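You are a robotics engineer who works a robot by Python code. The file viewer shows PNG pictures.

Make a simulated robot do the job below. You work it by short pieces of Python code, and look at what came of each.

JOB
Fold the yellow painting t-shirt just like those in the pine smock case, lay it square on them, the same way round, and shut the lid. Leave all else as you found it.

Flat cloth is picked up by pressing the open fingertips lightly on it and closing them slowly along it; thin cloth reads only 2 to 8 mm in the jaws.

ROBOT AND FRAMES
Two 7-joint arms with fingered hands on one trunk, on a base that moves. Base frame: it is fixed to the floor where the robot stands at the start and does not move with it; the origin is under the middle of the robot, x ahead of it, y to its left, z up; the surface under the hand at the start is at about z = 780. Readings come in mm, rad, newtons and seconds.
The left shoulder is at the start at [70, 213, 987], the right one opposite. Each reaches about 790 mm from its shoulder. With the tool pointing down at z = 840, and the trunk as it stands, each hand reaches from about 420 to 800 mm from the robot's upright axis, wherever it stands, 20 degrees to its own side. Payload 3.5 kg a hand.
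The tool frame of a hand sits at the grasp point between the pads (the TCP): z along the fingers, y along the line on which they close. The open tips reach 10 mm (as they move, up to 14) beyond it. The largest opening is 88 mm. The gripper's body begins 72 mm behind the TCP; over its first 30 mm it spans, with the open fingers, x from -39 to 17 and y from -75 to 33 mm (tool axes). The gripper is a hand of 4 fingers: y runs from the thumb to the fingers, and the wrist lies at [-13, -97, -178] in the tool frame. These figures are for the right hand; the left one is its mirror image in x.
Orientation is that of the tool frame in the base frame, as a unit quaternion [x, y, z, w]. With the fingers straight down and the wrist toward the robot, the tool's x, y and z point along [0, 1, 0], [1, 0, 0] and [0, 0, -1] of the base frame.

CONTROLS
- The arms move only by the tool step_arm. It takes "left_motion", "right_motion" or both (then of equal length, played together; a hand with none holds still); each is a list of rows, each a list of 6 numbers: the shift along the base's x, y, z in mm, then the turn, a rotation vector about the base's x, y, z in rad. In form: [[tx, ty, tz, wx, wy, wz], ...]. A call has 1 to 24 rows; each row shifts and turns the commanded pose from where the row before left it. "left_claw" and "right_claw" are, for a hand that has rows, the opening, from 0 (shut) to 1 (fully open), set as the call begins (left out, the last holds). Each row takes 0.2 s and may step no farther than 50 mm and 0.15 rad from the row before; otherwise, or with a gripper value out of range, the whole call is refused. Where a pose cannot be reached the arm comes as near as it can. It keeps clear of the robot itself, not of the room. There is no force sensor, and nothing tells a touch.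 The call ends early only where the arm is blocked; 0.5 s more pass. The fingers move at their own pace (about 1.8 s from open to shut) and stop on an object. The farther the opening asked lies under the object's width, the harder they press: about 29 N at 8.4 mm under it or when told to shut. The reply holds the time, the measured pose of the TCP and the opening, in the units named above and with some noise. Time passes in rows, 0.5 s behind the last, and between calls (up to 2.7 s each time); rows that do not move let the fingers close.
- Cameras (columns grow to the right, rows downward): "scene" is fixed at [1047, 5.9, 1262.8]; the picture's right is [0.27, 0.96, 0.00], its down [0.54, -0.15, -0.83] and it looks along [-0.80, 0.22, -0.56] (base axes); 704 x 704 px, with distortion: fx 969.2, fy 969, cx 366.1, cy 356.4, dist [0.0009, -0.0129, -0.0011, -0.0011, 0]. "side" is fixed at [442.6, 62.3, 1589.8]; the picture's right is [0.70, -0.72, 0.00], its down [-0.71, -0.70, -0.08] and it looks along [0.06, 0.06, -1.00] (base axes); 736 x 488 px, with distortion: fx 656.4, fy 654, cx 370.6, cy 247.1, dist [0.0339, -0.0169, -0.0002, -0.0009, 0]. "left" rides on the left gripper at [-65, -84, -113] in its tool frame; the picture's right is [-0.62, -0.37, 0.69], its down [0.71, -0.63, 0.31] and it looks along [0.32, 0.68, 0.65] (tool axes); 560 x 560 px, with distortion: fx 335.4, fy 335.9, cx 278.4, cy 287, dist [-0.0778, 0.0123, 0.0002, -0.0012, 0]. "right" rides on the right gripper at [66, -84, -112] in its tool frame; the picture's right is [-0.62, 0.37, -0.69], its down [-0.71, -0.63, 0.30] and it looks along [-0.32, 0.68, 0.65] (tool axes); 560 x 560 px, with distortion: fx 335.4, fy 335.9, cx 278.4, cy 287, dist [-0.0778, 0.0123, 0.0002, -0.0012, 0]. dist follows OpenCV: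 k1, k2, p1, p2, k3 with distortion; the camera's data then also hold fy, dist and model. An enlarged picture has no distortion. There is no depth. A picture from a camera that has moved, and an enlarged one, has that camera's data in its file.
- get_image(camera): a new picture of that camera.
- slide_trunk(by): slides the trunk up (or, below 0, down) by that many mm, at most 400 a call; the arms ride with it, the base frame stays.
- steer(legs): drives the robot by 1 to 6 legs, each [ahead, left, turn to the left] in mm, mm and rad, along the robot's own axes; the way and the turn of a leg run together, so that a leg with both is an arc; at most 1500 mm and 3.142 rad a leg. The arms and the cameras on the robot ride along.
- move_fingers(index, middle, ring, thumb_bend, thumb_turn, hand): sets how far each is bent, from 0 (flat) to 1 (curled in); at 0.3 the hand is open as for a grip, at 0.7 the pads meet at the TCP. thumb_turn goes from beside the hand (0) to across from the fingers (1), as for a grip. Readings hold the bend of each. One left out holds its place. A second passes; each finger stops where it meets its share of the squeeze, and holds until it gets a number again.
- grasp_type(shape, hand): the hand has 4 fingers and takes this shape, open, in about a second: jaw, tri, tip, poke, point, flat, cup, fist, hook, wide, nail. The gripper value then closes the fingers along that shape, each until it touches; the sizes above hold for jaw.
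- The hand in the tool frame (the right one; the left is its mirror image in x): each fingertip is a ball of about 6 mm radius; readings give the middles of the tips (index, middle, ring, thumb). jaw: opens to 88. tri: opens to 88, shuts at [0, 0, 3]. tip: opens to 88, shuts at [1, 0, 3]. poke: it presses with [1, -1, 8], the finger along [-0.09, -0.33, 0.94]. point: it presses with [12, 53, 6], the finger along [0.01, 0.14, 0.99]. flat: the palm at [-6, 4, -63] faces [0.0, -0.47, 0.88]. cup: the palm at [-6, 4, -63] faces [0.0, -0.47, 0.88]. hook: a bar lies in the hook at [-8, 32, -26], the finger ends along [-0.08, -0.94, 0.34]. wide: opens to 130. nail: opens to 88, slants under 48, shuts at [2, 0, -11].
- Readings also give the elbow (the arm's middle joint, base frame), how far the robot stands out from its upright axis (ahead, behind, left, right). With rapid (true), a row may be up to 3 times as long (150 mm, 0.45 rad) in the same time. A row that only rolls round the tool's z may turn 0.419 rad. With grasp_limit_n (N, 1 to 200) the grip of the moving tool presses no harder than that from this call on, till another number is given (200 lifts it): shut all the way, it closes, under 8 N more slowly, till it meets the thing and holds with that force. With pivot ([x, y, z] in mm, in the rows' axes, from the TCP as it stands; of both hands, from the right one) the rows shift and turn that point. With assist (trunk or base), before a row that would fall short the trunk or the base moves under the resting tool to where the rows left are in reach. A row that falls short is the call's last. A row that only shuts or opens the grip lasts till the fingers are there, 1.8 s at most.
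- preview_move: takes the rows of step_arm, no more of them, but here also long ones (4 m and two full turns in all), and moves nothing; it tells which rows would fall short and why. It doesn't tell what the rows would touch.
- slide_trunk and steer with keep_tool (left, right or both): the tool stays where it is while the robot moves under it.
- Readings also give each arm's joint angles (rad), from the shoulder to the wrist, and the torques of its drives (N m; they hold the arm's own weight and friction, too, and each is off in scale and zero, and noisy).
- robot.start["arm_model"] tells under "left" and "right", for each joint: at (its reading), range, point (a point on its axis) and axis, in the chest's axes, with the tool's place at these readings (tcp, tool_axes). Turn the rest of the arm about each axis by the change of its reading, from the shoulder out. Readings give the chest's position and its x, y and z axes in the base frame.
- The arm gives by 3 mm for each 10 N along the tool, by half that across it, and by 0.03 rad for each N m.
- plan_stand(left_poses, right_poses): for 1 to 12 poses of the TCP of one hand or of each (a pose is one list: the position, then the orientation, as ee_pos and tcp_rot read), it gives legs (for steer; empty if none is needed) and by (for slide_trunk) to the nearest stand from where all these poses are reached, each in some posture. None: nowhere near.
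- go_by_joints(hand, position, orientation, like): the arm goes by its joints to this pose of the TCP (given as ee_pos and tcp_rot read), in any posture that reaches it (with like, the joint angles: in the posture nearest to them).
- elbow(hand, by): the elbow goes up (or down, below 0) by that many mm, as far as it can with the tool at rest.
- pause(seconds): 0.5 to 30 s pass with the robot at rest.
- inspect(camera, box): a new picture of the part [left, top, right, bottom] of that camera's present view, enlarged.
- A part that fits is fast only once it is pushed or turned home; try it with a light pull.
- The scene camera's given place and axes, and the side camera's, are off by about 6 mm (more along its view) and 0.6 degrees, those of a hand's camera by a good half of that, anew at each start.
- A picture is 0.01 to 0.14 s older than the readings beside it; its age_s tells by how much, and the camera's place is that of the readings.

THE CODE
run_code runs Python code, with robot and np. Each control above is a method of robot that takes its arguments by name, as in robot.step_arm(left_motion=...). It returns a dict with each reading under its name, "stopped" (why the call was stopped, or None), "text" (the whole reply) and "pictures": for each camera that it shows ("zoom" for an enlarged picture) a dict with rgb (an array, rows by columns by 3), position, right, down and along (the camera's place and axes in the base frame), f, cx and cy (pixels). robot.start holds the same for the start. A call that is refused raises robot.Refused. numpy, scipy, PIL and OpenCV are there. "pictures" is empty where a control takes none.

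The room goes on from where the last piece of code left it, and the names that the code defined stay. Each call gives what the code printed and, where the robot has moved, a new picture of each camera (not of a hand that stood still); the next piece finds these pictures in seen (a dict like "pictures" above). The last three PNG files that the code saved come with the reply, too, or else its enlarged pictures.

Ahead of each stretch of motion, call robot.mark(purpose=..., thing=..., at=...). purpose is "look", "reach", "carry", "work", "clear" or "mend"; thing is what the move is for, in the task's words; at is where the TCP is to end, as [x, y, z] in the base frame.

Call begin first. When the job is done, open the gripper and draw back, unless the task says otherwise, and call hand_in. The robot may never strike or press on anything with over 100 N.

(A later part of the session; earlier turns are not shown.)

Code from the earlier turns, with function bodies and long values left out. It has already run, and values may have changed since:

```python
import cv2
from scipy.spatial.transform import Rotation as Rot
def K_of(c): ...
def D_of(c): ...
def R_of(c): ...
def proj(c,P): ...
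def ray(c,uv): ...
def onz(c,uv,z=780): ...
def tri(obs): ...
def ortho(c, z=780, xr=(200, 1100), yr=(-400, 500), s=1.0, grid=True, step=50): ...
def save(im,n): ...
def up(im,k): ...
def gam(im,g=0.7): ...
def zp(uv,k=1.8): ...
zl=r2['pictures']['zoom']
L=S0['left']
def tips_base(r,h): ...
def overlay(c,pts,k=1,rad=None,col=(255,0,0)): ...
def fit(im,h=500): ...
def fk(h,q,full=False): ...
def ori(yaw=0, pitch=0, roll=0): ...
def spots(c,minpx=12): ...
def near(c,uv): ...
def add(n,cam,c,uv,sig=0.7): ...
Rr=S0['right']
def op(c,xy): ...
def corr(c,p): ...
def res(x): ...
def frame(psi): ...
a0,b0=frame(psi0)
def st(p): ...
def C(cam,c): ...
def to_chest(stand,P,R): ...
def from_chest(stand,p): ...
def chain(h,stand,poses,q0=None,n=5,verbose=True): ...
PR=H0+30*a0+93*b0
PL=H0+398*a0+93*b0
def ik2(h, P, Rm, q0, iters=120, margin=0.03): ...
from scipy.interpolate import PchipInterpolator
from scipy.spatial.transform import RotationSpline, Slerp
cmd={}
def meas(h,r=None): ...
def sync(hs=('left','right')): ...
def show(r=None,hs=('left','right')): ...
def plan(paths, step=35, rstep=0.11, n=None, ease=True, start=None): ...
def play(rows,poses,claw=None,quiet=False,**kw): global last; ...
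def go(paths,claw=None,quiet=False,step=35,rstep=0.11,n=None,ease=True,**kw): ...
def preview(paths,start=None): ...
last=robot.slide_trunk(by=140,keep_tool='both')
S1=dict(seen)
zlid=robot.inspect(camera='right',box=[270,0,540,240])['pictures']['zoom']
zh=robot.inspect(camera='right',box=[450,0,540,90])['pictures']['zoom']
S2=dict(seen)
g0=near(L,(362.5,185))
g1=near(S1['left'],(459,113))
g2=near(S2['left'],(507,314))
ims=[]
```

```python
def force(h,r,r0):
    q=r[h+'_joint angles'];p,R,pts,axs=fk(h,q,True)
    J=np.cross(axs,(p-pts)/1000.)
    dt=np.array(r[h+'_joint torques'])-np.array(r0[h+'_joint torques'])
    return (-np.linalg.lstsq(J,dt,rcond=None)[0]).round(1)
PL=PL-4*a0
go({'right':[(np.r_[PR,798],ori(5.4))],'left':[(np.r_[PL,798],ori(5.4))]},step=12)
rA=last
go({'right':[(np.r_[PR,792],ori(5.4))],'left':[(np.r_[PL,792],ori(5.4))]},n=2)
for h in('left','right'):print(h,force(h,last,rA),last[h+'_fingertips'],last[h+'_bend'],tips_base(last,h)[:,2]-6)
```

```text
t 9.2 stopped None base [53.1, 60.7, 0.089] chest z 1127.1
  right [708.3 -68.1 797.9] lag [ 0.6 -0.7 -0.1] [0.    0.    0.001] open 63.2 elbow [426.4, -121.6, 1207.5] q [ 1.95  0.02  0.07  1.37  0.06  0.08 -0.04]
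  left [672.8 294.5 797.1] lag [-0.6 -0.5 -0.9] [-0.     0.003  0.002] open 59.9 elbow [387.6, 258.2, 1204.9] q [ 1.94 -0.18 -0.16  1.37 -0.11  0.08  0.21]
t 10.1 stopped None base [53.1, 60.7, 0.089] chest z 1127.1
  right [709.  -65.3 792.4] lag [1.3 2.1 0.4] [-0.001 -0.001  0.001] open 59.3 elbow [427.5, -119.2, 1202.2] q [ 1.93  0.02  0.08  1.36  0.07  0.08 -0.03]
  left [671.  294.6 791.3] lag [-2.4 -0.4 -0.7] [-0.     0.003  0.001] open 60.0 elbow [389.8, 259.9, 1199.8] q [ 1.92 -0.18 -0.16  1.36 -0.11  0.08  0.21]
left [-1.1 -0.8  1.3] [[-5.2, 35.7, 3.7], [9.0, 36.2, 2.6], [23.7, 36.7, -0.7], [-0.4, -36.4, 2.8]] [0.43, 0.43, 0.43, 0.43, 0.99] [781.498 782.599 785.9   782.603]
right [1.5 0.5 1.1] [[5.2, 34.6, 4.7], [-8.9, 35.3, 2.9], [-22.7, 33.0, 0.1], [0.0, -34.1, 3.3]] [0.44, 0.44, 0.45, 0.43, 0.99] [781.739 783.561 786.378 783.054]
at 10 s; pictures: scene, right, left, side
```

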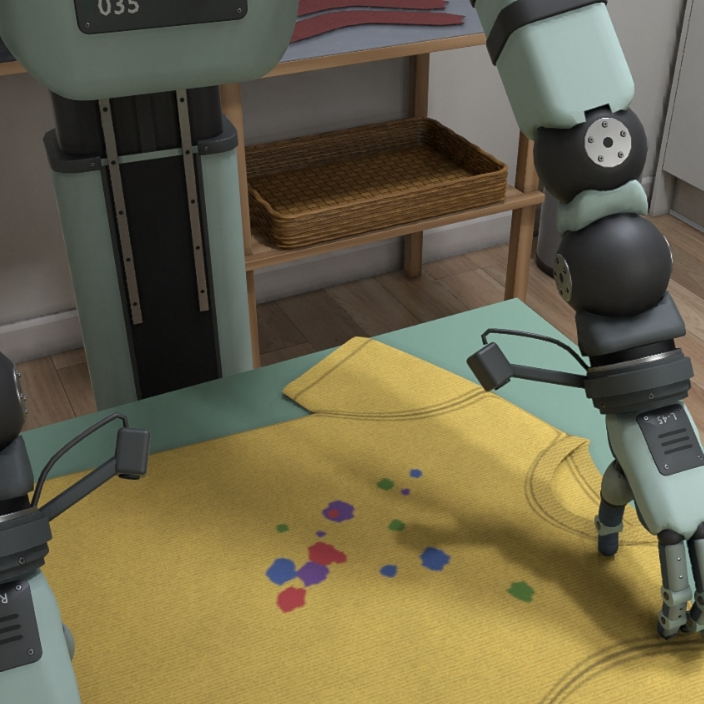

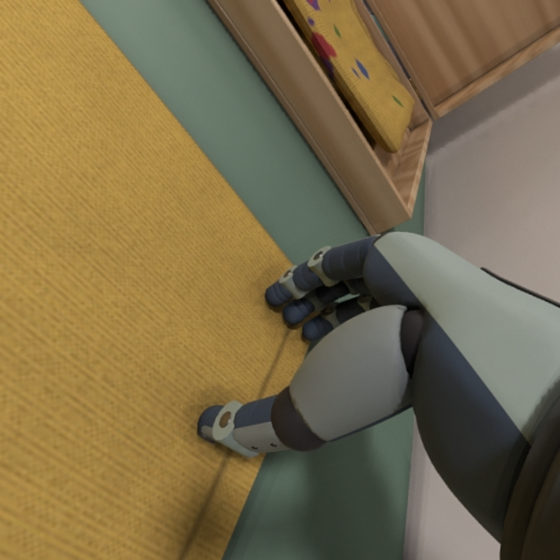

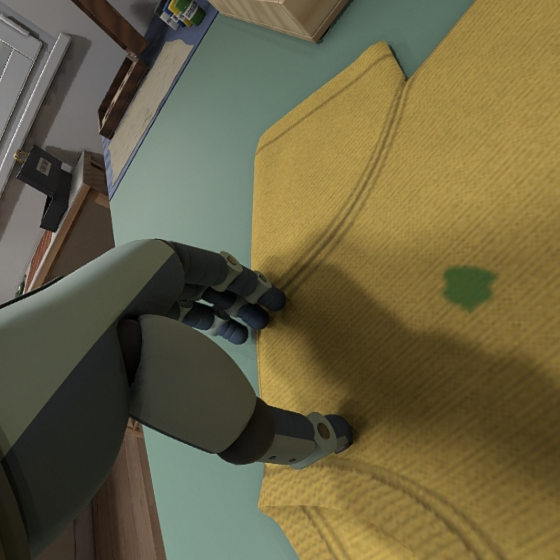

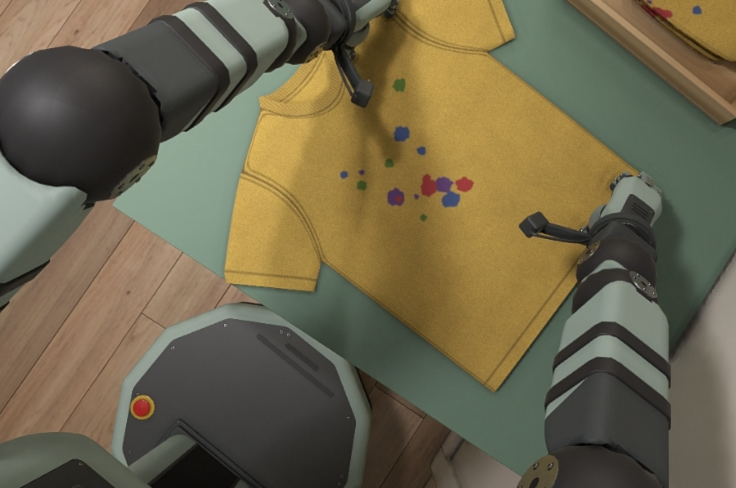

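```python
go({'right':[(np.r_[PR,790.5],ori(5.4))],'left':[(np.r_[PL,790],ori(5.4))]},n=1,claw=0.45)
for h in('left','right'):print(h,force(h,last,rA),last[h+'_fingertips'],tips_base(last,h)[:,2]-6)
go({'right':[(np.r_[PR,790.2],ori(5.4))],'left':[(np.r_[PL,789.7],ori(5.4))]},n=1,claw=0.22)
for h in('left','right'):print(h,force(h,last,rA),last[h+'_fingertips'],tips_base(last,h)[:,2]-6)
go({'right':[(np.r_[PR,790],ori(5.4))],'left':[(np.r_[PL,789.5],ori(5.4))]},n=3,claw=0.0)
for h in('left','right'):print(h,force(h,last,rA),last[h+'_fingertips'],tips_base(last,h)[:,2]-6)
```

```text
t 12.1 stopped None base [53.1, 60.7, 0.089] chest z 1125.8
  right [707.6 -66.  791.2] lag [-0.1  1.4  0.7] [-0.001 -0.001  0.002] open 38.0 elbow [430.5, -118.7, 1200.6] q [ 1.92  0.02  0.08  1.35  0.07  0.08 -0.04]
  left [673.3 295.  790.8] lag [-0.1 -0.   0.8] [ 0.    -0.003  0.001] open 49.6 elbow [390.0, 257.9, 1202.8] q [ 1.92 -0.18 -0.16  1.36 -0.1   0.08  0.21]
left [-0.1 -0.   3. ] [[-5.0, 29.6, 3.5], [8.9, 30.0, 2.6], [22.9, 28.8, -0.1], [0.3, -32.5, 2.9]] [781.384 782.284 784.978 781.808]
right [0.8 1.1 2.6] [[5.8, 25.7, 3.4], [-9.0, 24.9, 2.5], [-22.2, 25.6, 0.2], [-0.4, -25.1, 2.4]] [781.826 782.747 785.067 782.767]
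t 13.1 stopped None base [53.1, 60.7, 0.089] chest z 1125.7
  right [708.  -65.7 791.4] lag [0.3 1.7 1.2] [-0.001 -0.001  0.001] open 22.0 elbow [430.5, -118.7, 1200.6] q [ 1.92  0.02  0.08  1.35  0.07  0.08 -0.04]
  left [673.2 294.4 790. ] lag [-0.2 -0.6  0.3] [ 0.001 -0.001 -0.001] open 15.8 elbow [390.4, 261.6, 1198.4] q [ 1.92 -0.18 -0.16  1.35 -0.1   0.08  0.21]
left [ 1.2 -0.4  0.7] [[-5.0, 12.7, 2.3], [9.4, 12.1, 1.8], [22.8, 11.9, 0.0], [-1.8, -1.3, -3.0]] [781.712 782.231 784.048 786.996]
right [1.4 0.5 2.9] [[5.2, 14.6, 3.5], [-8.5, 17.6, 2.4], [-23.3, 14.3, -0.1], [0.0, -14.9, 1.8]] [781.912 783.036 785.554 783.58 ]
t 14.2 stopped None base [53.1, 60.7, 0.089] chest z 1125.7
  right [708.5 -66.4 790.6] lag [0.8 1.  0.6] [ 0.001 -0.001  0.001] open 8.6 elbow [428.2, -119.9, 1200.4] q [ 1.92  0.02  0.08  1.35  0.07  0.08 -0.04]
  left [674.1 293.9 791.4] lag [ 0.7 -1.1  1.9] [ 0.    -0.003 -0.001] open 6.0 elbow [390.4, 261.6, 1198.4] q [ 1.92 -0.18 -0.16  1.35 -0.1   0.08  0.21]
left [ 0.7 -0.5  2.2] [[-4.5, 11.0, 4.6], [9.1, 8.8, 3.1], [23.3, 3.7, 0.1], [-2.2, -1.9, -1.3]] [780.832 782.324 785.307 786.695]
right [3.9 0.7 1.2] [[7.1, 10.0, 2.7], [-9.8, 10.9, 2.4], [-23.5, 6.6, 1.7], [1.3, -3.8, -0.2]] [781.924 782.203 782.878 784.796]
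at 14 s; pictures: scene, right, left, side
```

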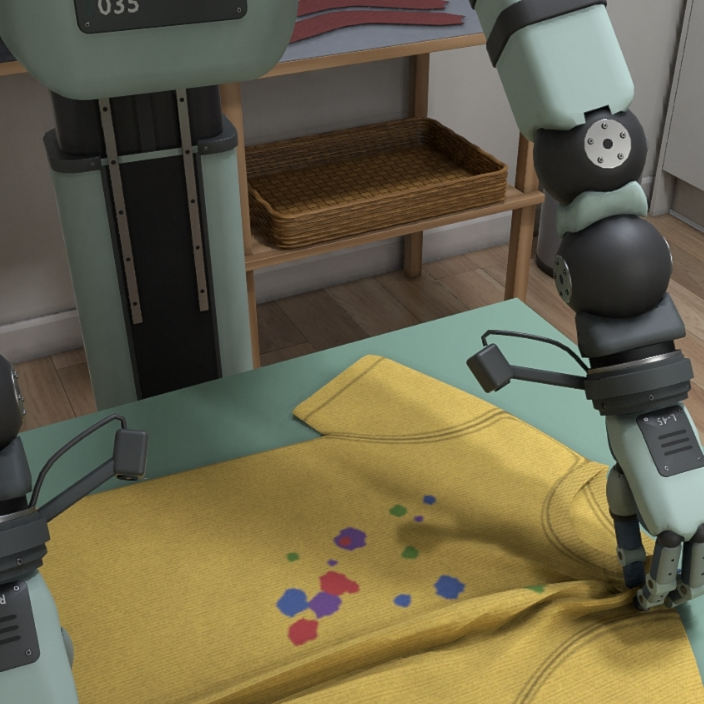

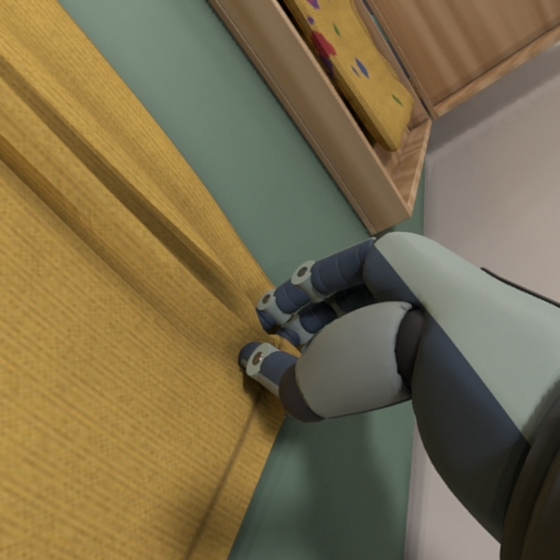

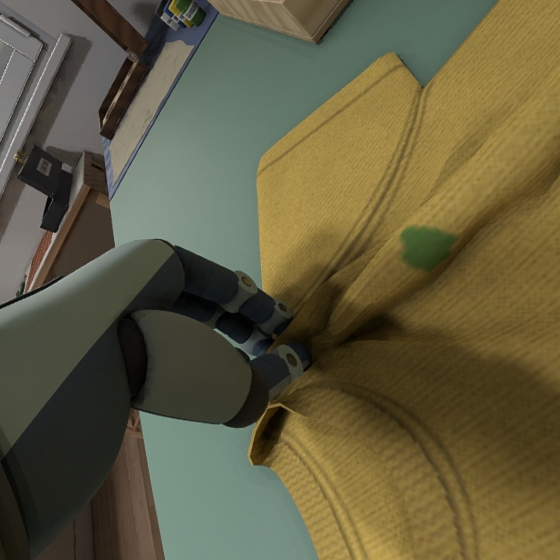

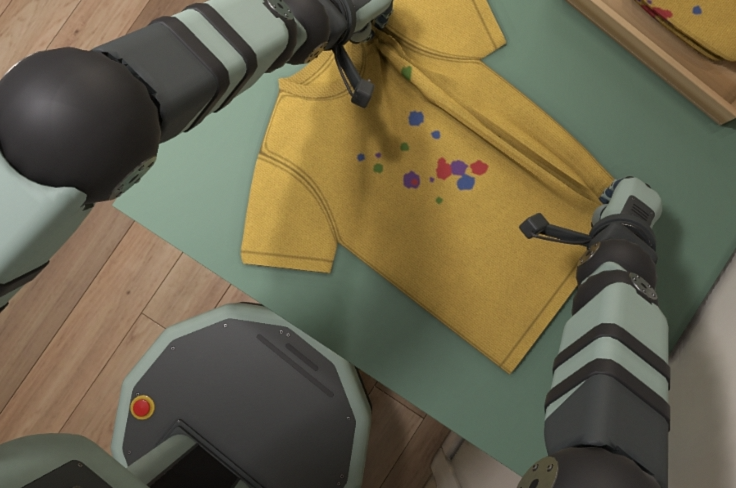

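```python
robot.mark(purpose='work',thing='yellow t-shirt: lift by the fold line to turn it over',at=[float(PR[0]+165*b0[0]),float(PR[1]+165*b0[1]+25),1160.])
go({'right':[(np.r_[PR-1*a0,815],ori(5.4)),(np.r_[PR+8*b0-2*a0,880],ori(5.4,6))],'left':[(np.r_[PL+1*a0,815],ori(5.4)),(np.r_[PL+8*b0+2*a0,880],ori(5.4,6))]},step=16)
print(last['left_fingertips'],last['right_fingertips'])
za=robot.inspect(camera='left',box=[200,260,380,440])['pictures']['zoom'];zb=robot.inspect(camera='right',box=[180,260,360,440])['pictures']['zoom']
save(np.hstack([gam(za['rgb']),gam(zb['rgb'])]),'g1.png')
```

```text
t 16.5 stopped None base [53.1, 60.7, 0.089] chest z 1127.5
  right [717.8 -67.2 879.1] lag [ 2.   1.4 -0.9] [ 0.004  0.    -0.002] open 1.3 elbow [403.3, -128.1, 1268.5] q [ 2.16  0.03  0.08  1.52  0.07  0.12 -0.03]
  left [681.5 297.7 880. ] lag [ 0.3 -0.1  0. ] [-0.002  0.003  0.001] open 1.2 elbow [366.3, 254.9, 1262.3] q [ 2.15 -0.19 -0.16  1.52 -0.13  0.12  0.2 ]
[[-4.5, 11.0, 4.6], [4.7, 5.8, 3.7], [22.5, 1.0, 0.0], [-5.2, -0.9, 0.0]] [[6.1, 10.1, 4.2], [-8.0, 9.3, 4.4], [-23.1, 1.2, -0.8], [2.4, -3.6, 0.4]]
at 17 s; pictures: scene, right, left, side, g1.png
```

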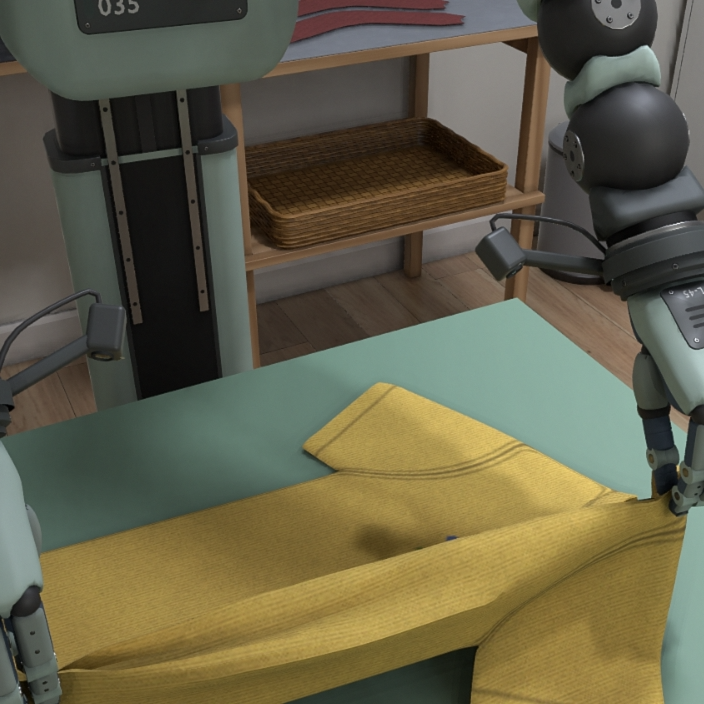

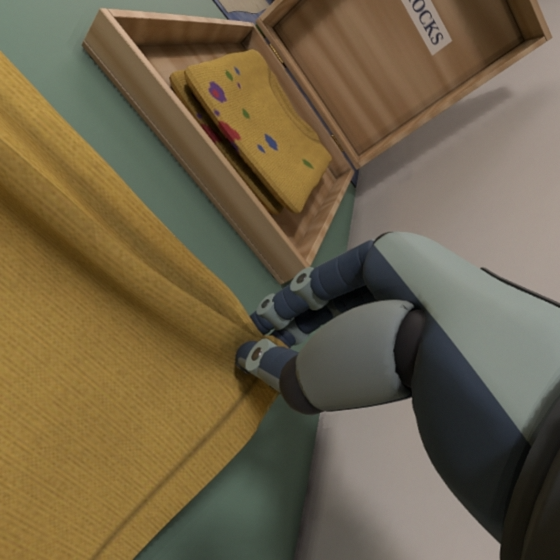

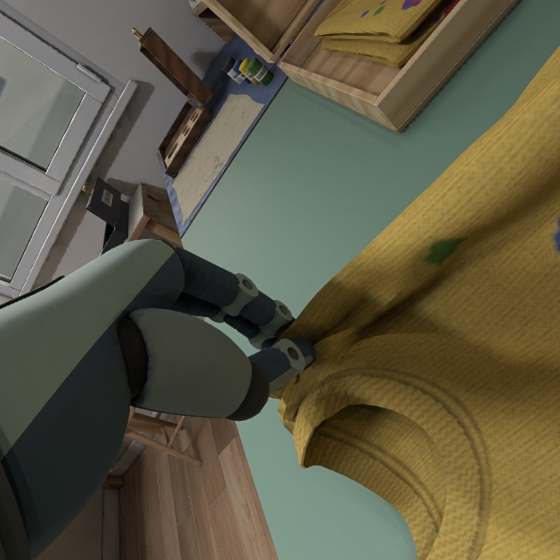

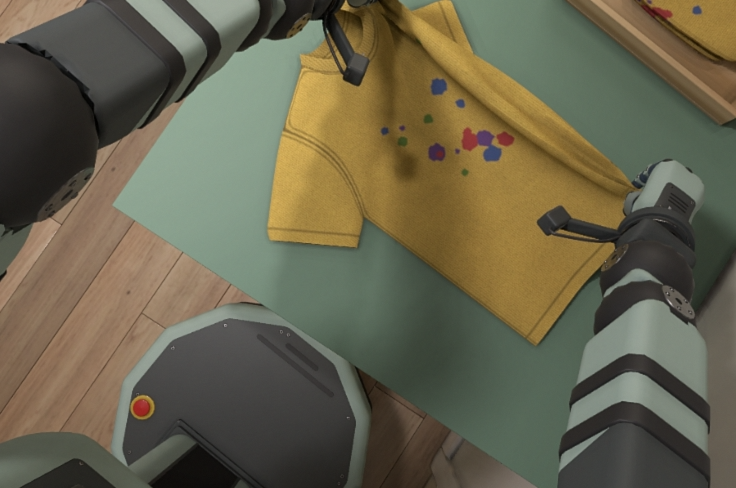

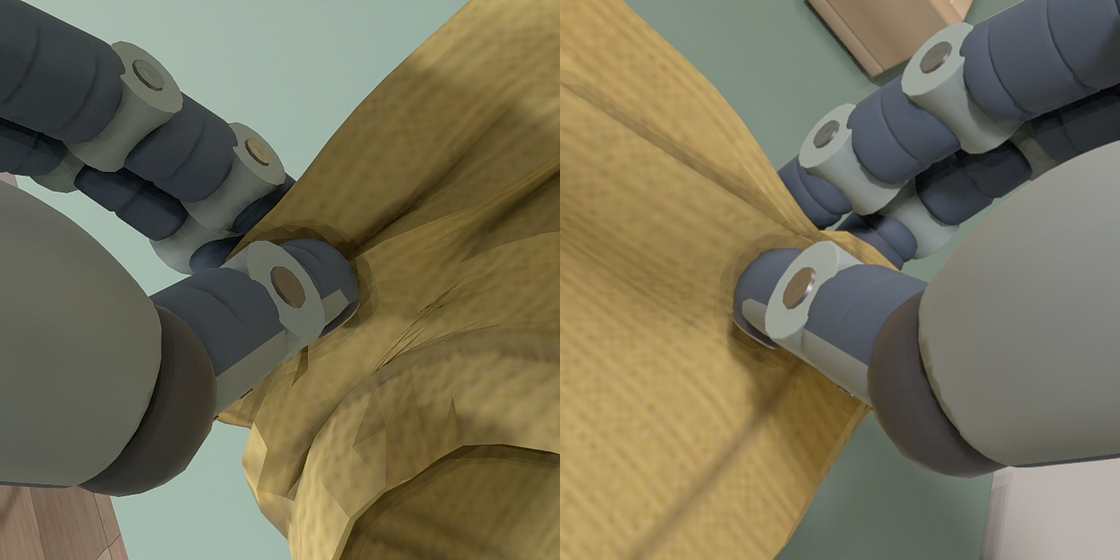

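```python
M0=(PR+PL)/2; half=np.linalg.norm(PL-PR)/2+2
def pair(M,z,psi,pitch,hf=None,yaw=0):
    a,b=frame(psi);hf=half if hf is None else hf
    return {'right':(np.r_[M-hf*a,z],ori(psi+yaw,pitch)),'left':(np.r_[M+hf*a,z],ori(psi-yaw,pitch))}
def pairs_(lst): return {h:[p[h] for p in lst] for h in('right','left')}
Mtop=M0+160*b0+35*a0
print(M0,Mtop,half)
W=pairs_([pair(M0+60*b0+12*a0,1020,6,22),pair(Mtop,1168,7,42)])
preview(W)
go(W,step=24,rstep=0.06)
```

```text
[690.566 113.82 ] [846.562 163.722] 184.00000000000003
every row is in reach
left fingertips at the last pose, as now bent (base frame): [[836.0, 343.0, 1172.0], [831.0, 352.0, 1169.0], [822.0, 369.0, 1168.0], [824.0, 341.0, 1167.0]]
right fingertips at the last pose, as now bent (base frame): [[878.0, -11.0, 1170.0], [880.0, -25.0, 1170.0], [873.0, -41.0, 1167.0], [867.0, -16.0, 1163.0]]
t 20.8 stopped None base [53.1, 60.7, 0.089] chest z 1127.5
  right [ 867.1  -15.4 1165.8] lag [-1.9  3.5 -2.2] [-0.001 -0.    -0.001] open 0.6 elbow [389.2, -104.5, 1288.7] q [ 2.25 -0.04  0.1   0.95  0.08  0.09 -0.04]
  left [ 825.7  347.5 1166.8] lag [ 1.6  1.1 -1.2] [ 0.     0.003 -0.005] open 1.4 elbow [346.1, 277.5, 1295.3] q [ 2.28 -0.1  -0.24  1.04 -0.1   0.13  0.22]
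at 21 s; pictures: scene, right, left, side
```

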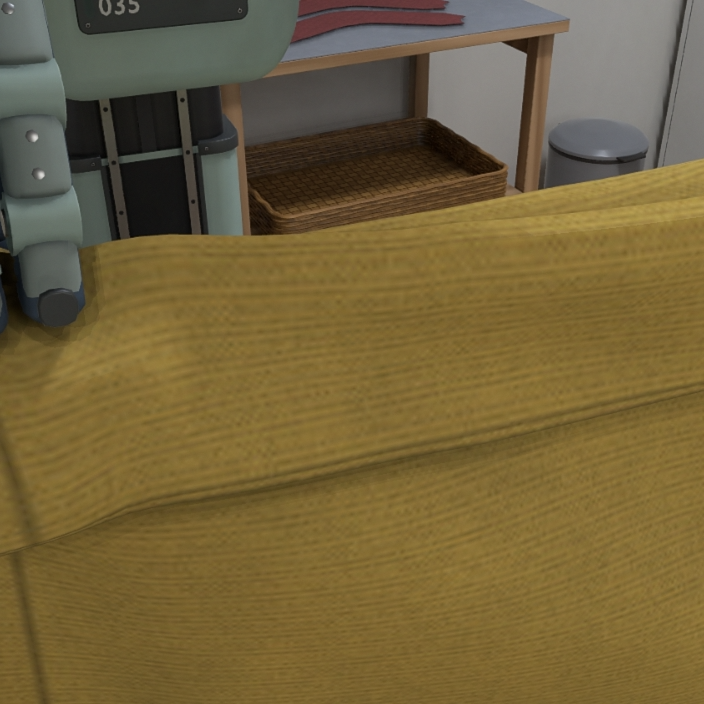

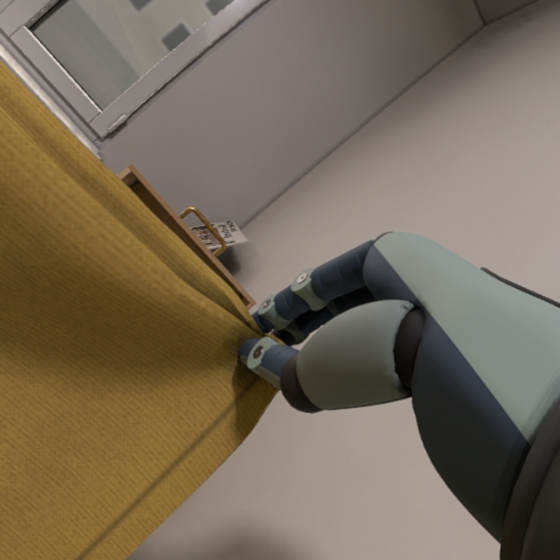

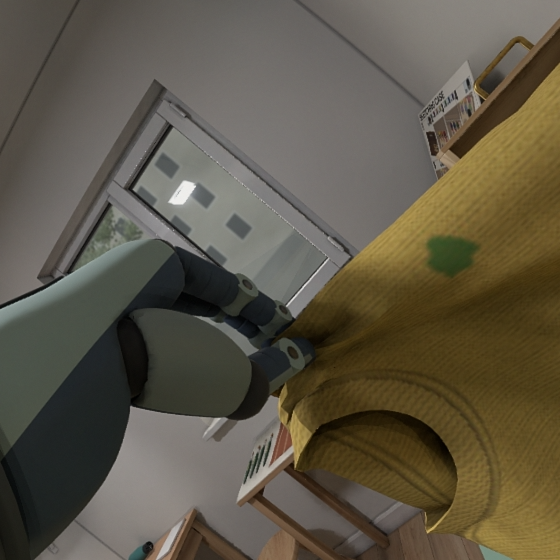

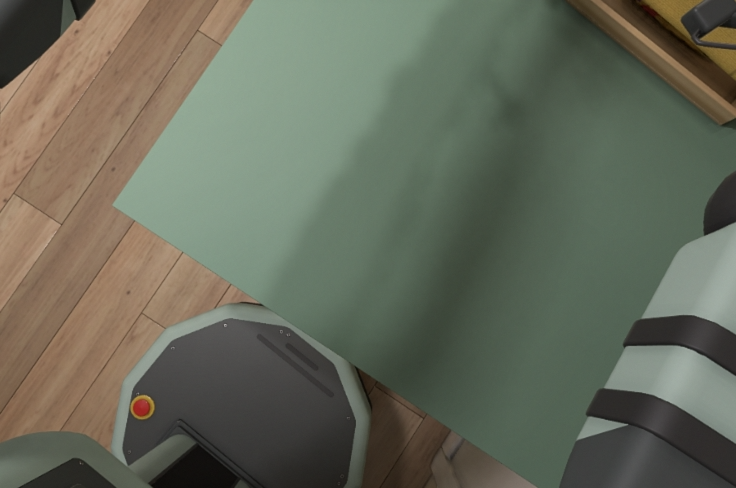

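```python
a7,b7=frame(7)
def Mb(d): return Mtop-d*b7
W=pairs_([pair(Mb(10),1125,7,41),pair(Mb(103),1028,7,37),pair(Mb(245),890,7,30),pair(Mb(340),822,7,26),pair(Mb(375),808,7,25)])
print(Mb(375))
preview(W)
robot.mark(purpose='work',thing='yellow t-shirt: lay it print down with the first side folded in',at=[float(v) for v in W['right'][-1][0]])
rows,poses=plan(W,n=24)
play(rows,poses)
```

```text
[474.357 118.021]
every row is in reach
left fingertips at the last pose, as now bent (base frame): [[464.0, 297.0, 809.0], [460.0, 307.0, 807.0], [450.0, 324.0, 808.0], [453.0, 296.0, 808.0]]
right fingertips at the last pose, as now bent (base frame): [[508.0, -56.0, 807.0], [509.0, -70.0, 806.0], [501.0, -86.0, 807.0], [496.0, -62.0, 805.0]]
t 27.0 stopped None base [53.1, 60.7, 0.089] chest z 1127.6
  right [498.6 -65.4 806.1] lag [ 1.8 -0.8 -1.9] [ 0.001 -0.005 -0.   ] open 0.6 elbow [425.8, -220.6, 1166.4] q [ 1.8   0.4   0.5   2.34  0.63  1.51 -0.01]
  left [451.1 301.9 808. ] lag [-0.8  1.3  0. ] [-0.001 -0.005 -0.004] open 0.8 elbow [369.5, 400.1, 1182.1] q [1.86 0.36 0.33 2.38 0.55 1.56 0.08]
at 27 s; pictures: scene, right, left, side
```

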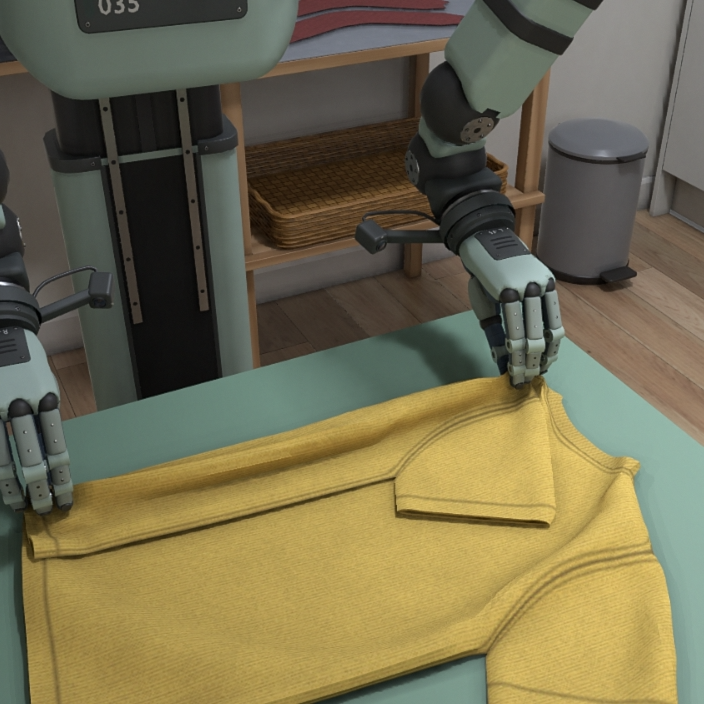

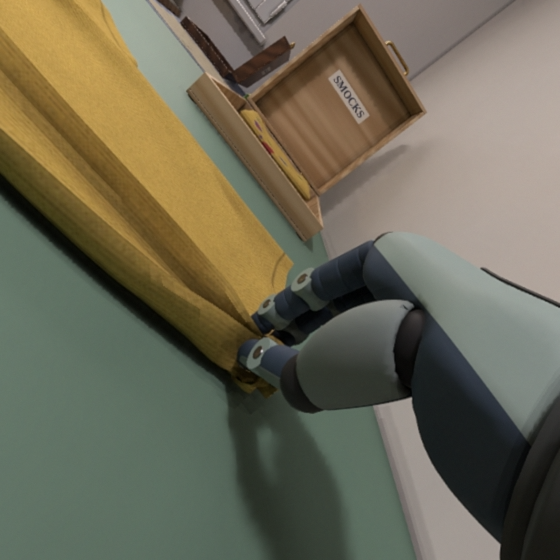

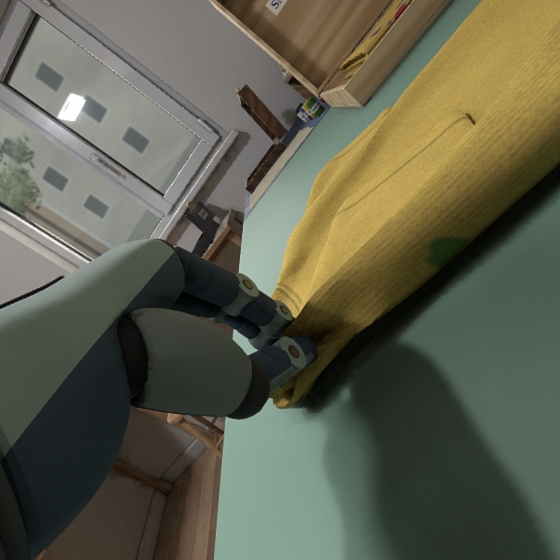

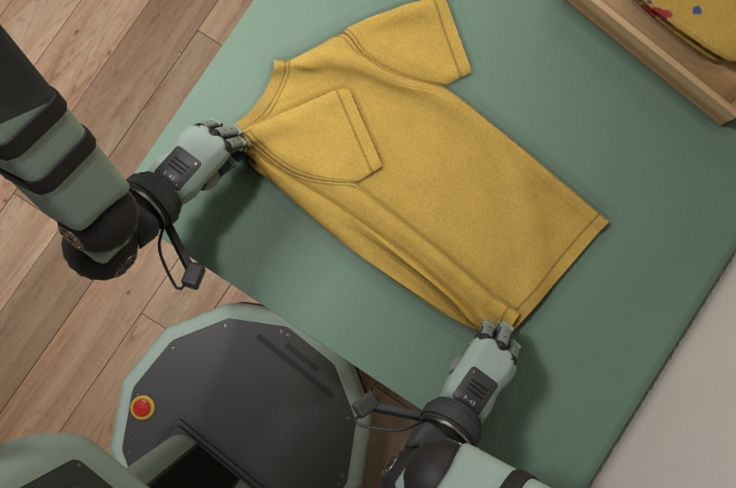

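```python
robot.mark(purpose='clear',thing='yellow t-shirt',at=[float(v) for v in pair(Mb(372),895,7,5)['right'][0]])
W=pairs_([pair(Mb(376),807,7,25)])
go(W,n=2,claw=0.32)
W=pairs_([pair(Mb(388),828,7,22),pair(Mb(375),895,7,5)])
go(W,step=18,rstep=0.08)
def views(S=None,z=785,xr=(360,900),yr=(-200,450),s=1.5,cams=('side','scene'),name='v'):
    S=S or seen
    for k in cams: save(gam(ortho(C(k,S[k]),z=z,xr=xr,yr=yr,s=s),0.85),name+'_'+k+'.png')
S3={k:robot.get_image(camera=k)['pictures'][k] for k in('side','scene','left','right')}
views(S3)
```

```text
t 29.4 stopped None base [53.1, 60.7, 0.089] chest z 1127.6
  right [498.6 -64.1 805.3] lag [ 2.8  0.6 -1.7] [ 0.001 -0.005 -0.   ] open 29.4 elbow [425.8, -220.6, 1166.4] q [ 1.8   0.4   0.5   2.34  0.63  1.51 -0.01]
  left [450.7 301.3 806.5] lag [-0.2  0.8 -0.5] [-0.003 -0.004 -0.004] open 28.3 elbow [370.4, 402.1, 1181.0] q [1.86 0.36 0.34 2.38 0.54 1.56 0.07]
STOPPED stopped in row 3 (right hand): the arm was blocked; the commanded pose is now the measured one
time_s: 30.9
left_ee_pos: [442.9, 304.7, 815.3]
left_tcp_rot: [0.649, 0.732, 0.156, 0.136]
left_opening: 28.3
left_shape: jaw
left_bend: [0.57, 0.57, 0.57, 0.57, 1.0]
left_fingertips: [[-5.4, 21.0, 3.3], [9.1, 19.6, 2.7], [22.6, 21.4, 0.0], [0.3, -20.8, 3.2]]
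left_joint angles: [1.888, 0.447, 0.377, 2.435, 0.51, 1.534, -0.061]
left_joint torques: [8.3, -0.9, 1.86, 1.09, 0.0, 0.44, 0.03]
left_elbow: [356.3, 423.8, 1188.4]
right_ee_pos: [483.6, -56.3, 813.7]
right_tcp_rot: [0.643, 0.739, 0.151, 0.133]
right_opening: 29.4
right_shape: jaw
right_bend: [0.57, 0.57, 0.58, 0.56, 1.0]
right_fingertips: [[5.2, 20.0, 3.2], [-8.8, 20.1, 2.9], [-23.4, 19.8, 0.2], [0.0, -20.7, 1.2]]
right_joint angles: [1.838, 0.449, 0.499, 2.402, 0.527, 1.491, -0.147]
right_joint torques: [13.25, 4.12, 3.05, 1.13, 0.21, 0.62, 0.06]
right_elbow: [420.4, -231.9, 1170.8]
left joints allow a turn about the tool's z of: [0.0, 0.0]
right joints allow a turn about the tool's z of: [0.0, 0.0]
trunk travel left (down, up): [-690.0, 150.0]
robot x, y, heading: [48.8, 62.1, 0.093]
stands out: [455.0, 265.0, 406.0, 394.0]
chest position: [53.4, 67.2, 1127.0]
chest axes: [[0.9953, 0.0968, -0.0019], [-0.0968, 0.9953, -0.0046], [0.0014, 0.0048, 1.0]]
stopped in row 3 (right hand): the arm was blocked; the commanded pose is now the measured one
t 30.9 stopped stopped in row 3 (right hand): the arm was blocked; the commanded pose is now the measured one base [48.8, 62.1, 0.093] chest z 1127.0
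  right [483.6 -56.3 813.7] lag [-13.2   8.3 -81.3] [ 0.039 -0.316  0.016] open 29.4 elbow [420.4, -231.9, 1170.8] q [ 1.84  0.45  0.5   2.4   0.53  1.49 -0.15]
  left [442.9 304.7 815.3] lag [ -9.    4.1 -79.7] [ 0.043 -0.327 -0.002] open 28.3 elbow [356.3, 423.8, 1188.4] q [ 1.89  0.45  0.38  2.44  0.51  1.53 -0.06]
at 31 s; pictures: scene, right, left, side, v_side.png, v_scene.png
```

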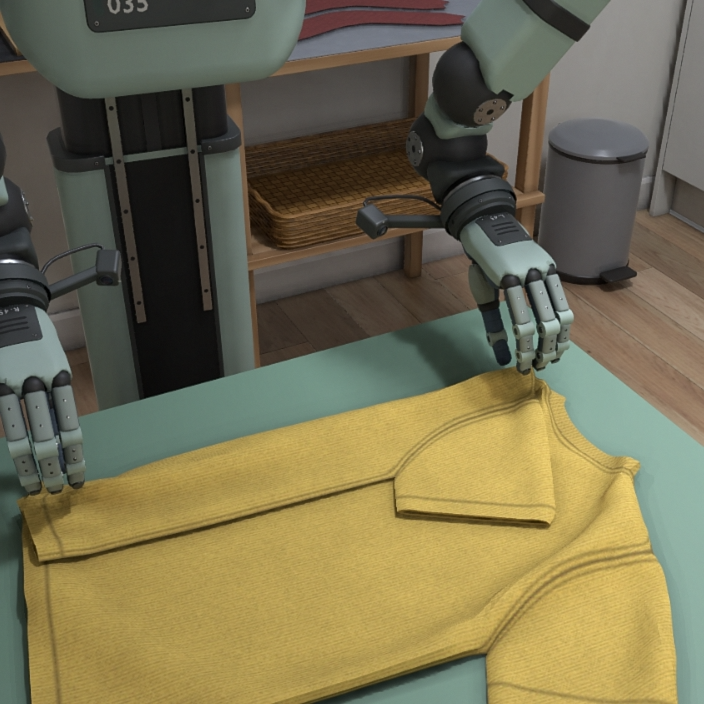

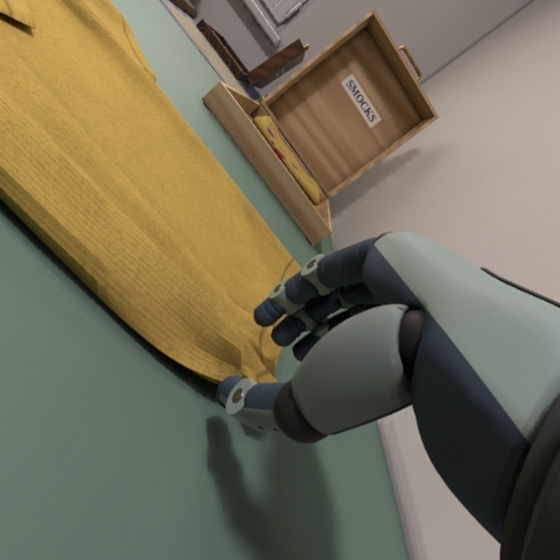

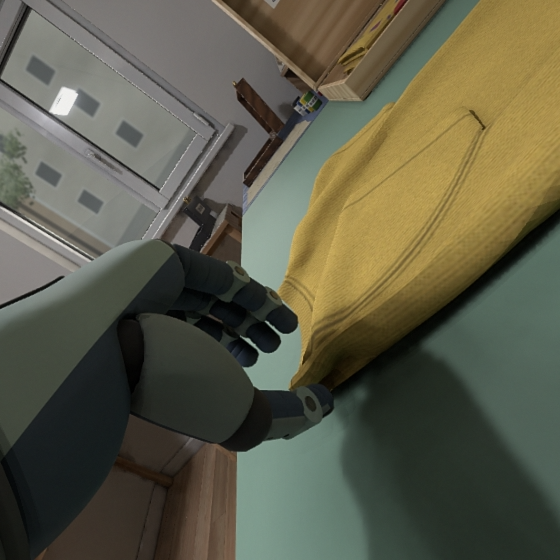

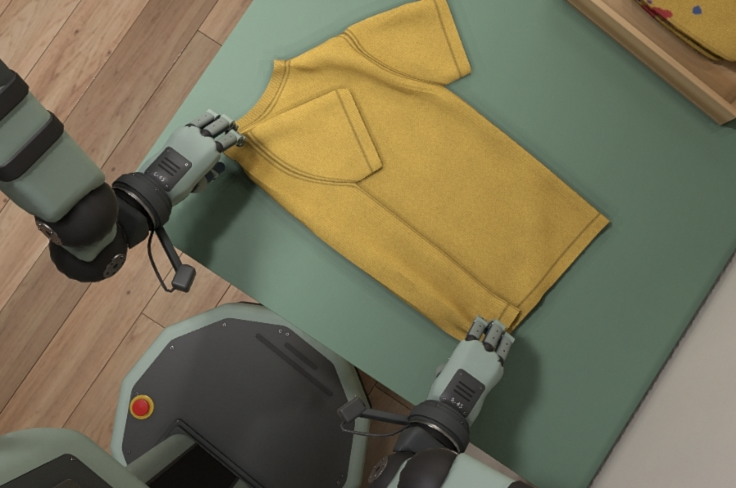

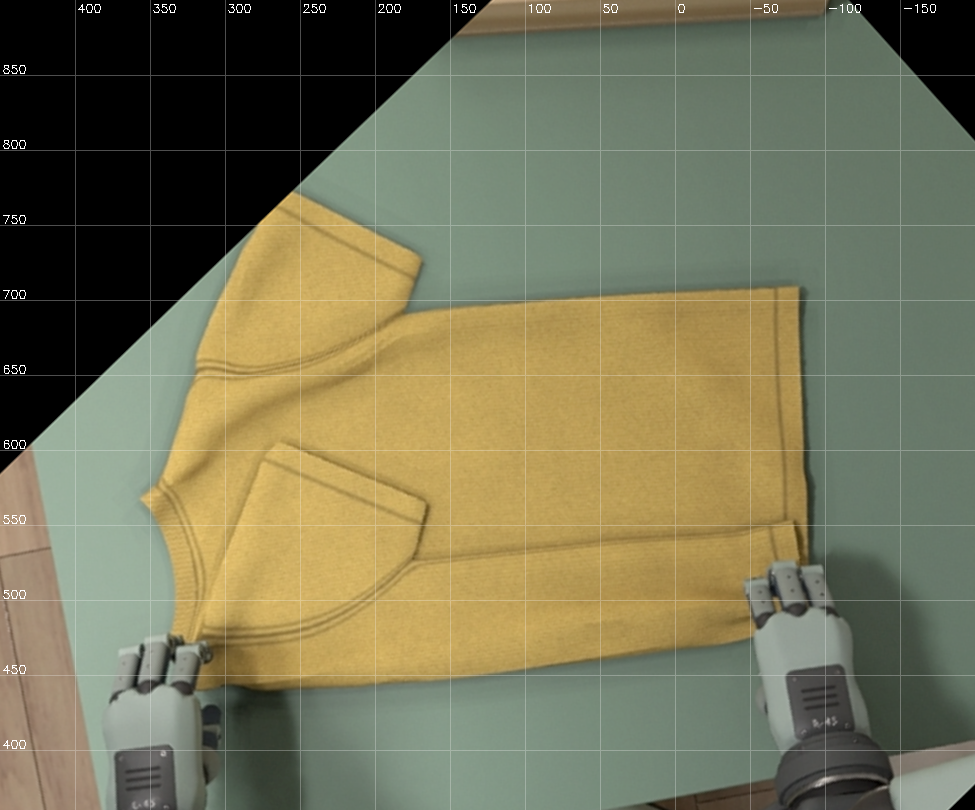

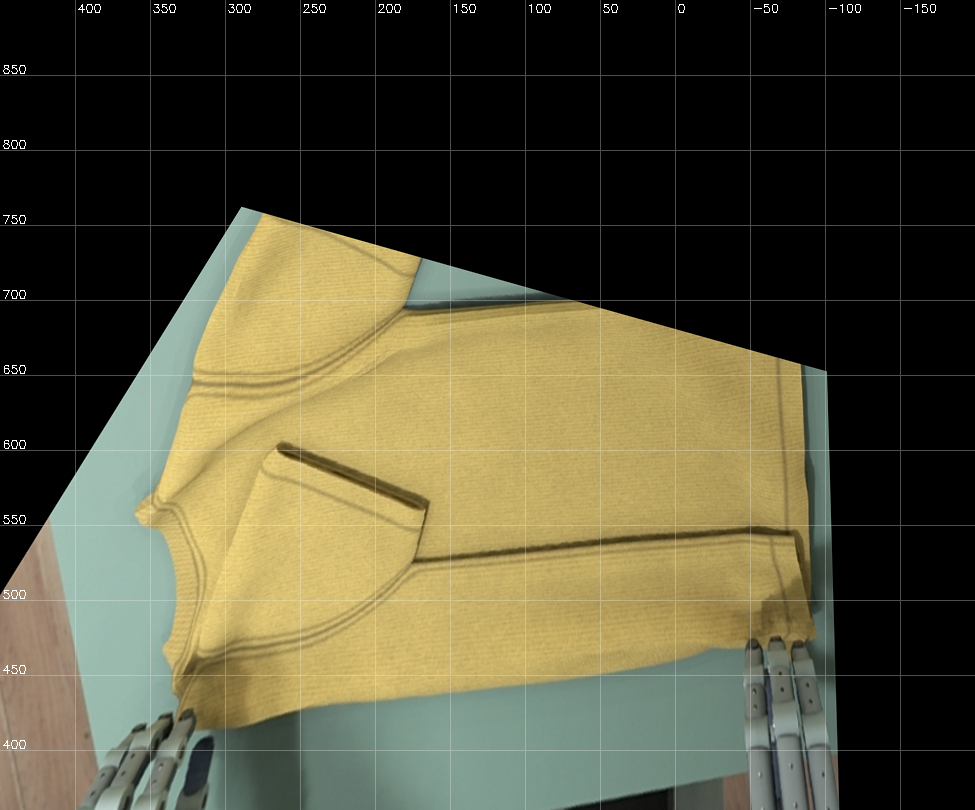

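```python
robot.mark(purpose='mend',thing='right elbow away from the wall',at=[float(v) for v in last['right_ee_pos']])
last=robot.elbow(hand='right',by=35);sync();show();print(last['chest axes'],last['right_joint torques'],last['stands out'])
def wall_clear(p): # distance of a point from the wall plane
    return (-p[0]*np.sin(np.radians(10.9))+p[1]*np.cos(np.radians(10.9)))+355
print(wall_clear([420.4,-231.9]),wall_clear(last['right_elbow']))
```

```text
t 32.1 stopped None base [48.8, 61.9, 0.092] chest z 1126.2
  left [442.2 301.7 815.2] lag [0. 0. 0.] [0. 0. 0.] open 28.3 elbow [358.9, 420.5, 1186.4] q [ 1.89  0.43  0.36  2.43  0.52  1.53 -0.03]
  right [484.7 -58.  813. ] lag [0. 0. 0.] [0. 0. 0.] open 29.4 elbow [425.5, -180.6, 1201.3] q [ 1.93  0.25  0.24  2.4   0.02  1.49 -0.34]
[[0.9953, 0.0966, -0.003], [-0.0966, 0.9953, 0.0001], [0.003, 0.0002, 1.0]] [10.72, -0.18, 2.25, 1.38, -0.25, 0.56, 0.09] [456.0, 265.0, 395.0, 340.0]
47.7880502927444 97.1981454948235
at 32 s; pictures: scene, side
```

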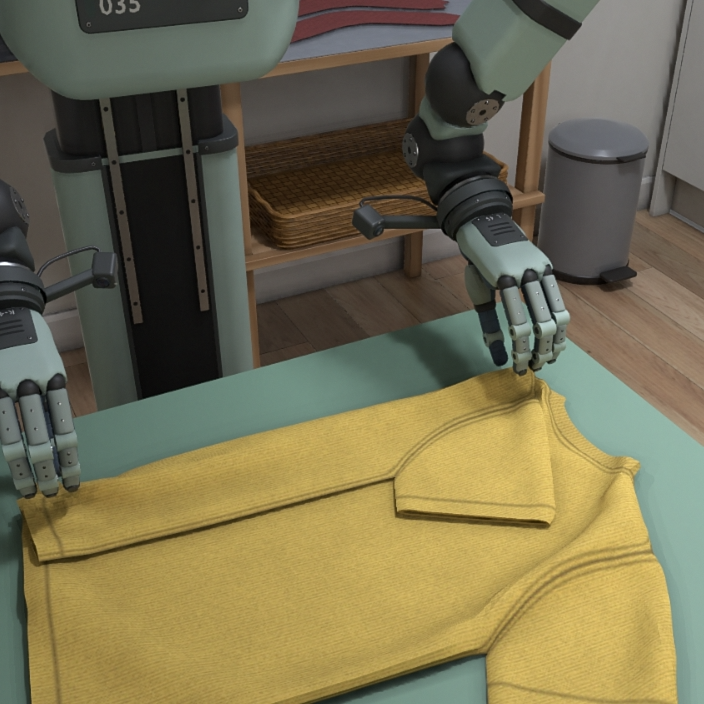

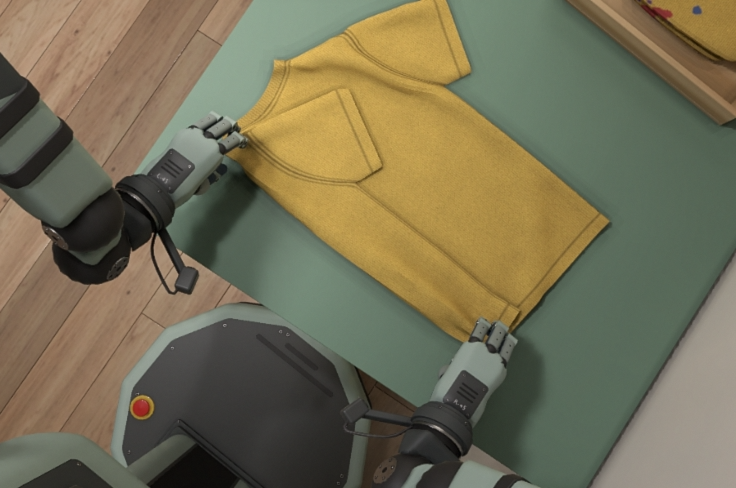

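```python
robot.mark(purpose='reach',thing='yellow t-shirt, far hem corner and far sleeve',at=[684.,-56.,795.])
go({'right':[([496,-56,838],ori(7,16)),([580,-54,880],ori(5,4)),([672,-55,868],ori(4,0))],'left':[([452,303,842],ori(7,16)),([590,290,885],ori(5,4)),([725,262,868],ori(4,0))]},claw=0.42,step=32)
print(wall_clear(last['right_elbow']))
S4={k:robot.get_image(camera=k)['pictures'][k] for k in('side','scene','left','right')}
za=robot.inspect(camera='scene',box=[0,440,200,640])['pictures']['zoom'];zb=robot.inspect(camera='scene',box=[460,340,660,540])['pictures']['zoom']
save(np.hstack([gam(za['rgb']),gam(zb['rgb'])]),'g2.png')
views(S4,cams=('left','right'))
```

```text
STOPPED stopped in row 2 (right hand): the arm was blocked; the commanded pose is now the measured one
time_s: 33.3
left_ee_pos: [445.2, 301.6, 824.8]
left_tcp_rot: [0.653, 0.735, 0.14, 0.118]
left_opening: 35.4
left_shape: jaw
left_bend: [0.53, 0.53, 0.54, 0.55, 1.0]
left_fingertips: [[-4.8, 24.3, 3.3], [8.2, 24.7, 3.3], [22.8, 24.8, -0.1], [-0.1, -24.1, 2.5]]
left_joint angles: [1.963, 0.475, 0.367, 2.454, 0.461, 1.428, -0.127]
left_joint torques: [7.75, -1.41, 2.26, 1.36, -0.11, 0.56, 0.04]
left_elbow: [346.2, 430.8, 1205.6]
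right_ee_pos: [484.2, -55.2, 820.3]
right_tcp_rot: [0.642, 0.746, 0.131, 0.119]
right_opening: 36.5
right_shape: jaw
right_bend: [0.53, 0.53, 0.53, 0.53, 1.0]
right_fingertips: [[4.9, 24.2, 4.1], [-9.9, 25.4, 2.7], [-23.2, 25.3, -0.8], [-0.3, -25.0, 1.6]]
right_joint angles: [1.937, 0.421, 0.333, 2.421, -0.009, 1.408, -0.572]
right_joint torques: [10.93, -0.05, 2.92, 1.46, -0.51, 0.55, 0.0]
right_elbow: [418.5, -229.9, 1199.0]
right hand out of reach, approached as far as the arm can: row 2 (row 2: the arm can't take that pose from this posture; short by 5.0 mm and 0.017 rad)
left joints allow a turn about the tool's z of: [0.0, 0.0]
right joints allow a turn about the tool's z of: [0.698, 0.0]
trunk travel left (down, up): [-690.0, 150.0]
robot x, y, heading: [48.8, 61.8, 0.092]
stands out: [460.0, 265.0, 409.0, 393.0]
chest position: [57.0, 62.7, 1127.5]
chest axes: [[0.9953, 0.0964, -0.003], [-0.0964, 0.9953, -0.0006], [0.0029, 0.0009, 1.0]]
stopped in row 2 (right hand): the arm was blocked; the commanded pose is now the measured one
t 33.3 stopped stopped in row 2 (right hand): the arm was blocked; the commanded pose is now the measured one base [48.8, 61.8, 0.092] chest z 1127.5
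  right [484.2 -55.2 820.3] lag [-187.8   -0.2  -47.7] [ 0.029 -0.355  0.079] open 36.5 elbow [418.5, -229.9, 1199.0] q [ 1.94  0.42  0.33  2.42 -0.01  1.41 -0.57]
  left [445.2 301.6 824.8] lag [-279.8   39.6  -43.2] [ 0.044 -0.366  0.048] open 35.4 elbow [346.2, 430.8, 1205.6] q [ 1.96  0.48  0.37  2.45  0.46  1.43 -0.13]
50.11124905981808
at 33 s; pictures: scene, right, left, side, g2.png, v_left.png, v_right.png
```

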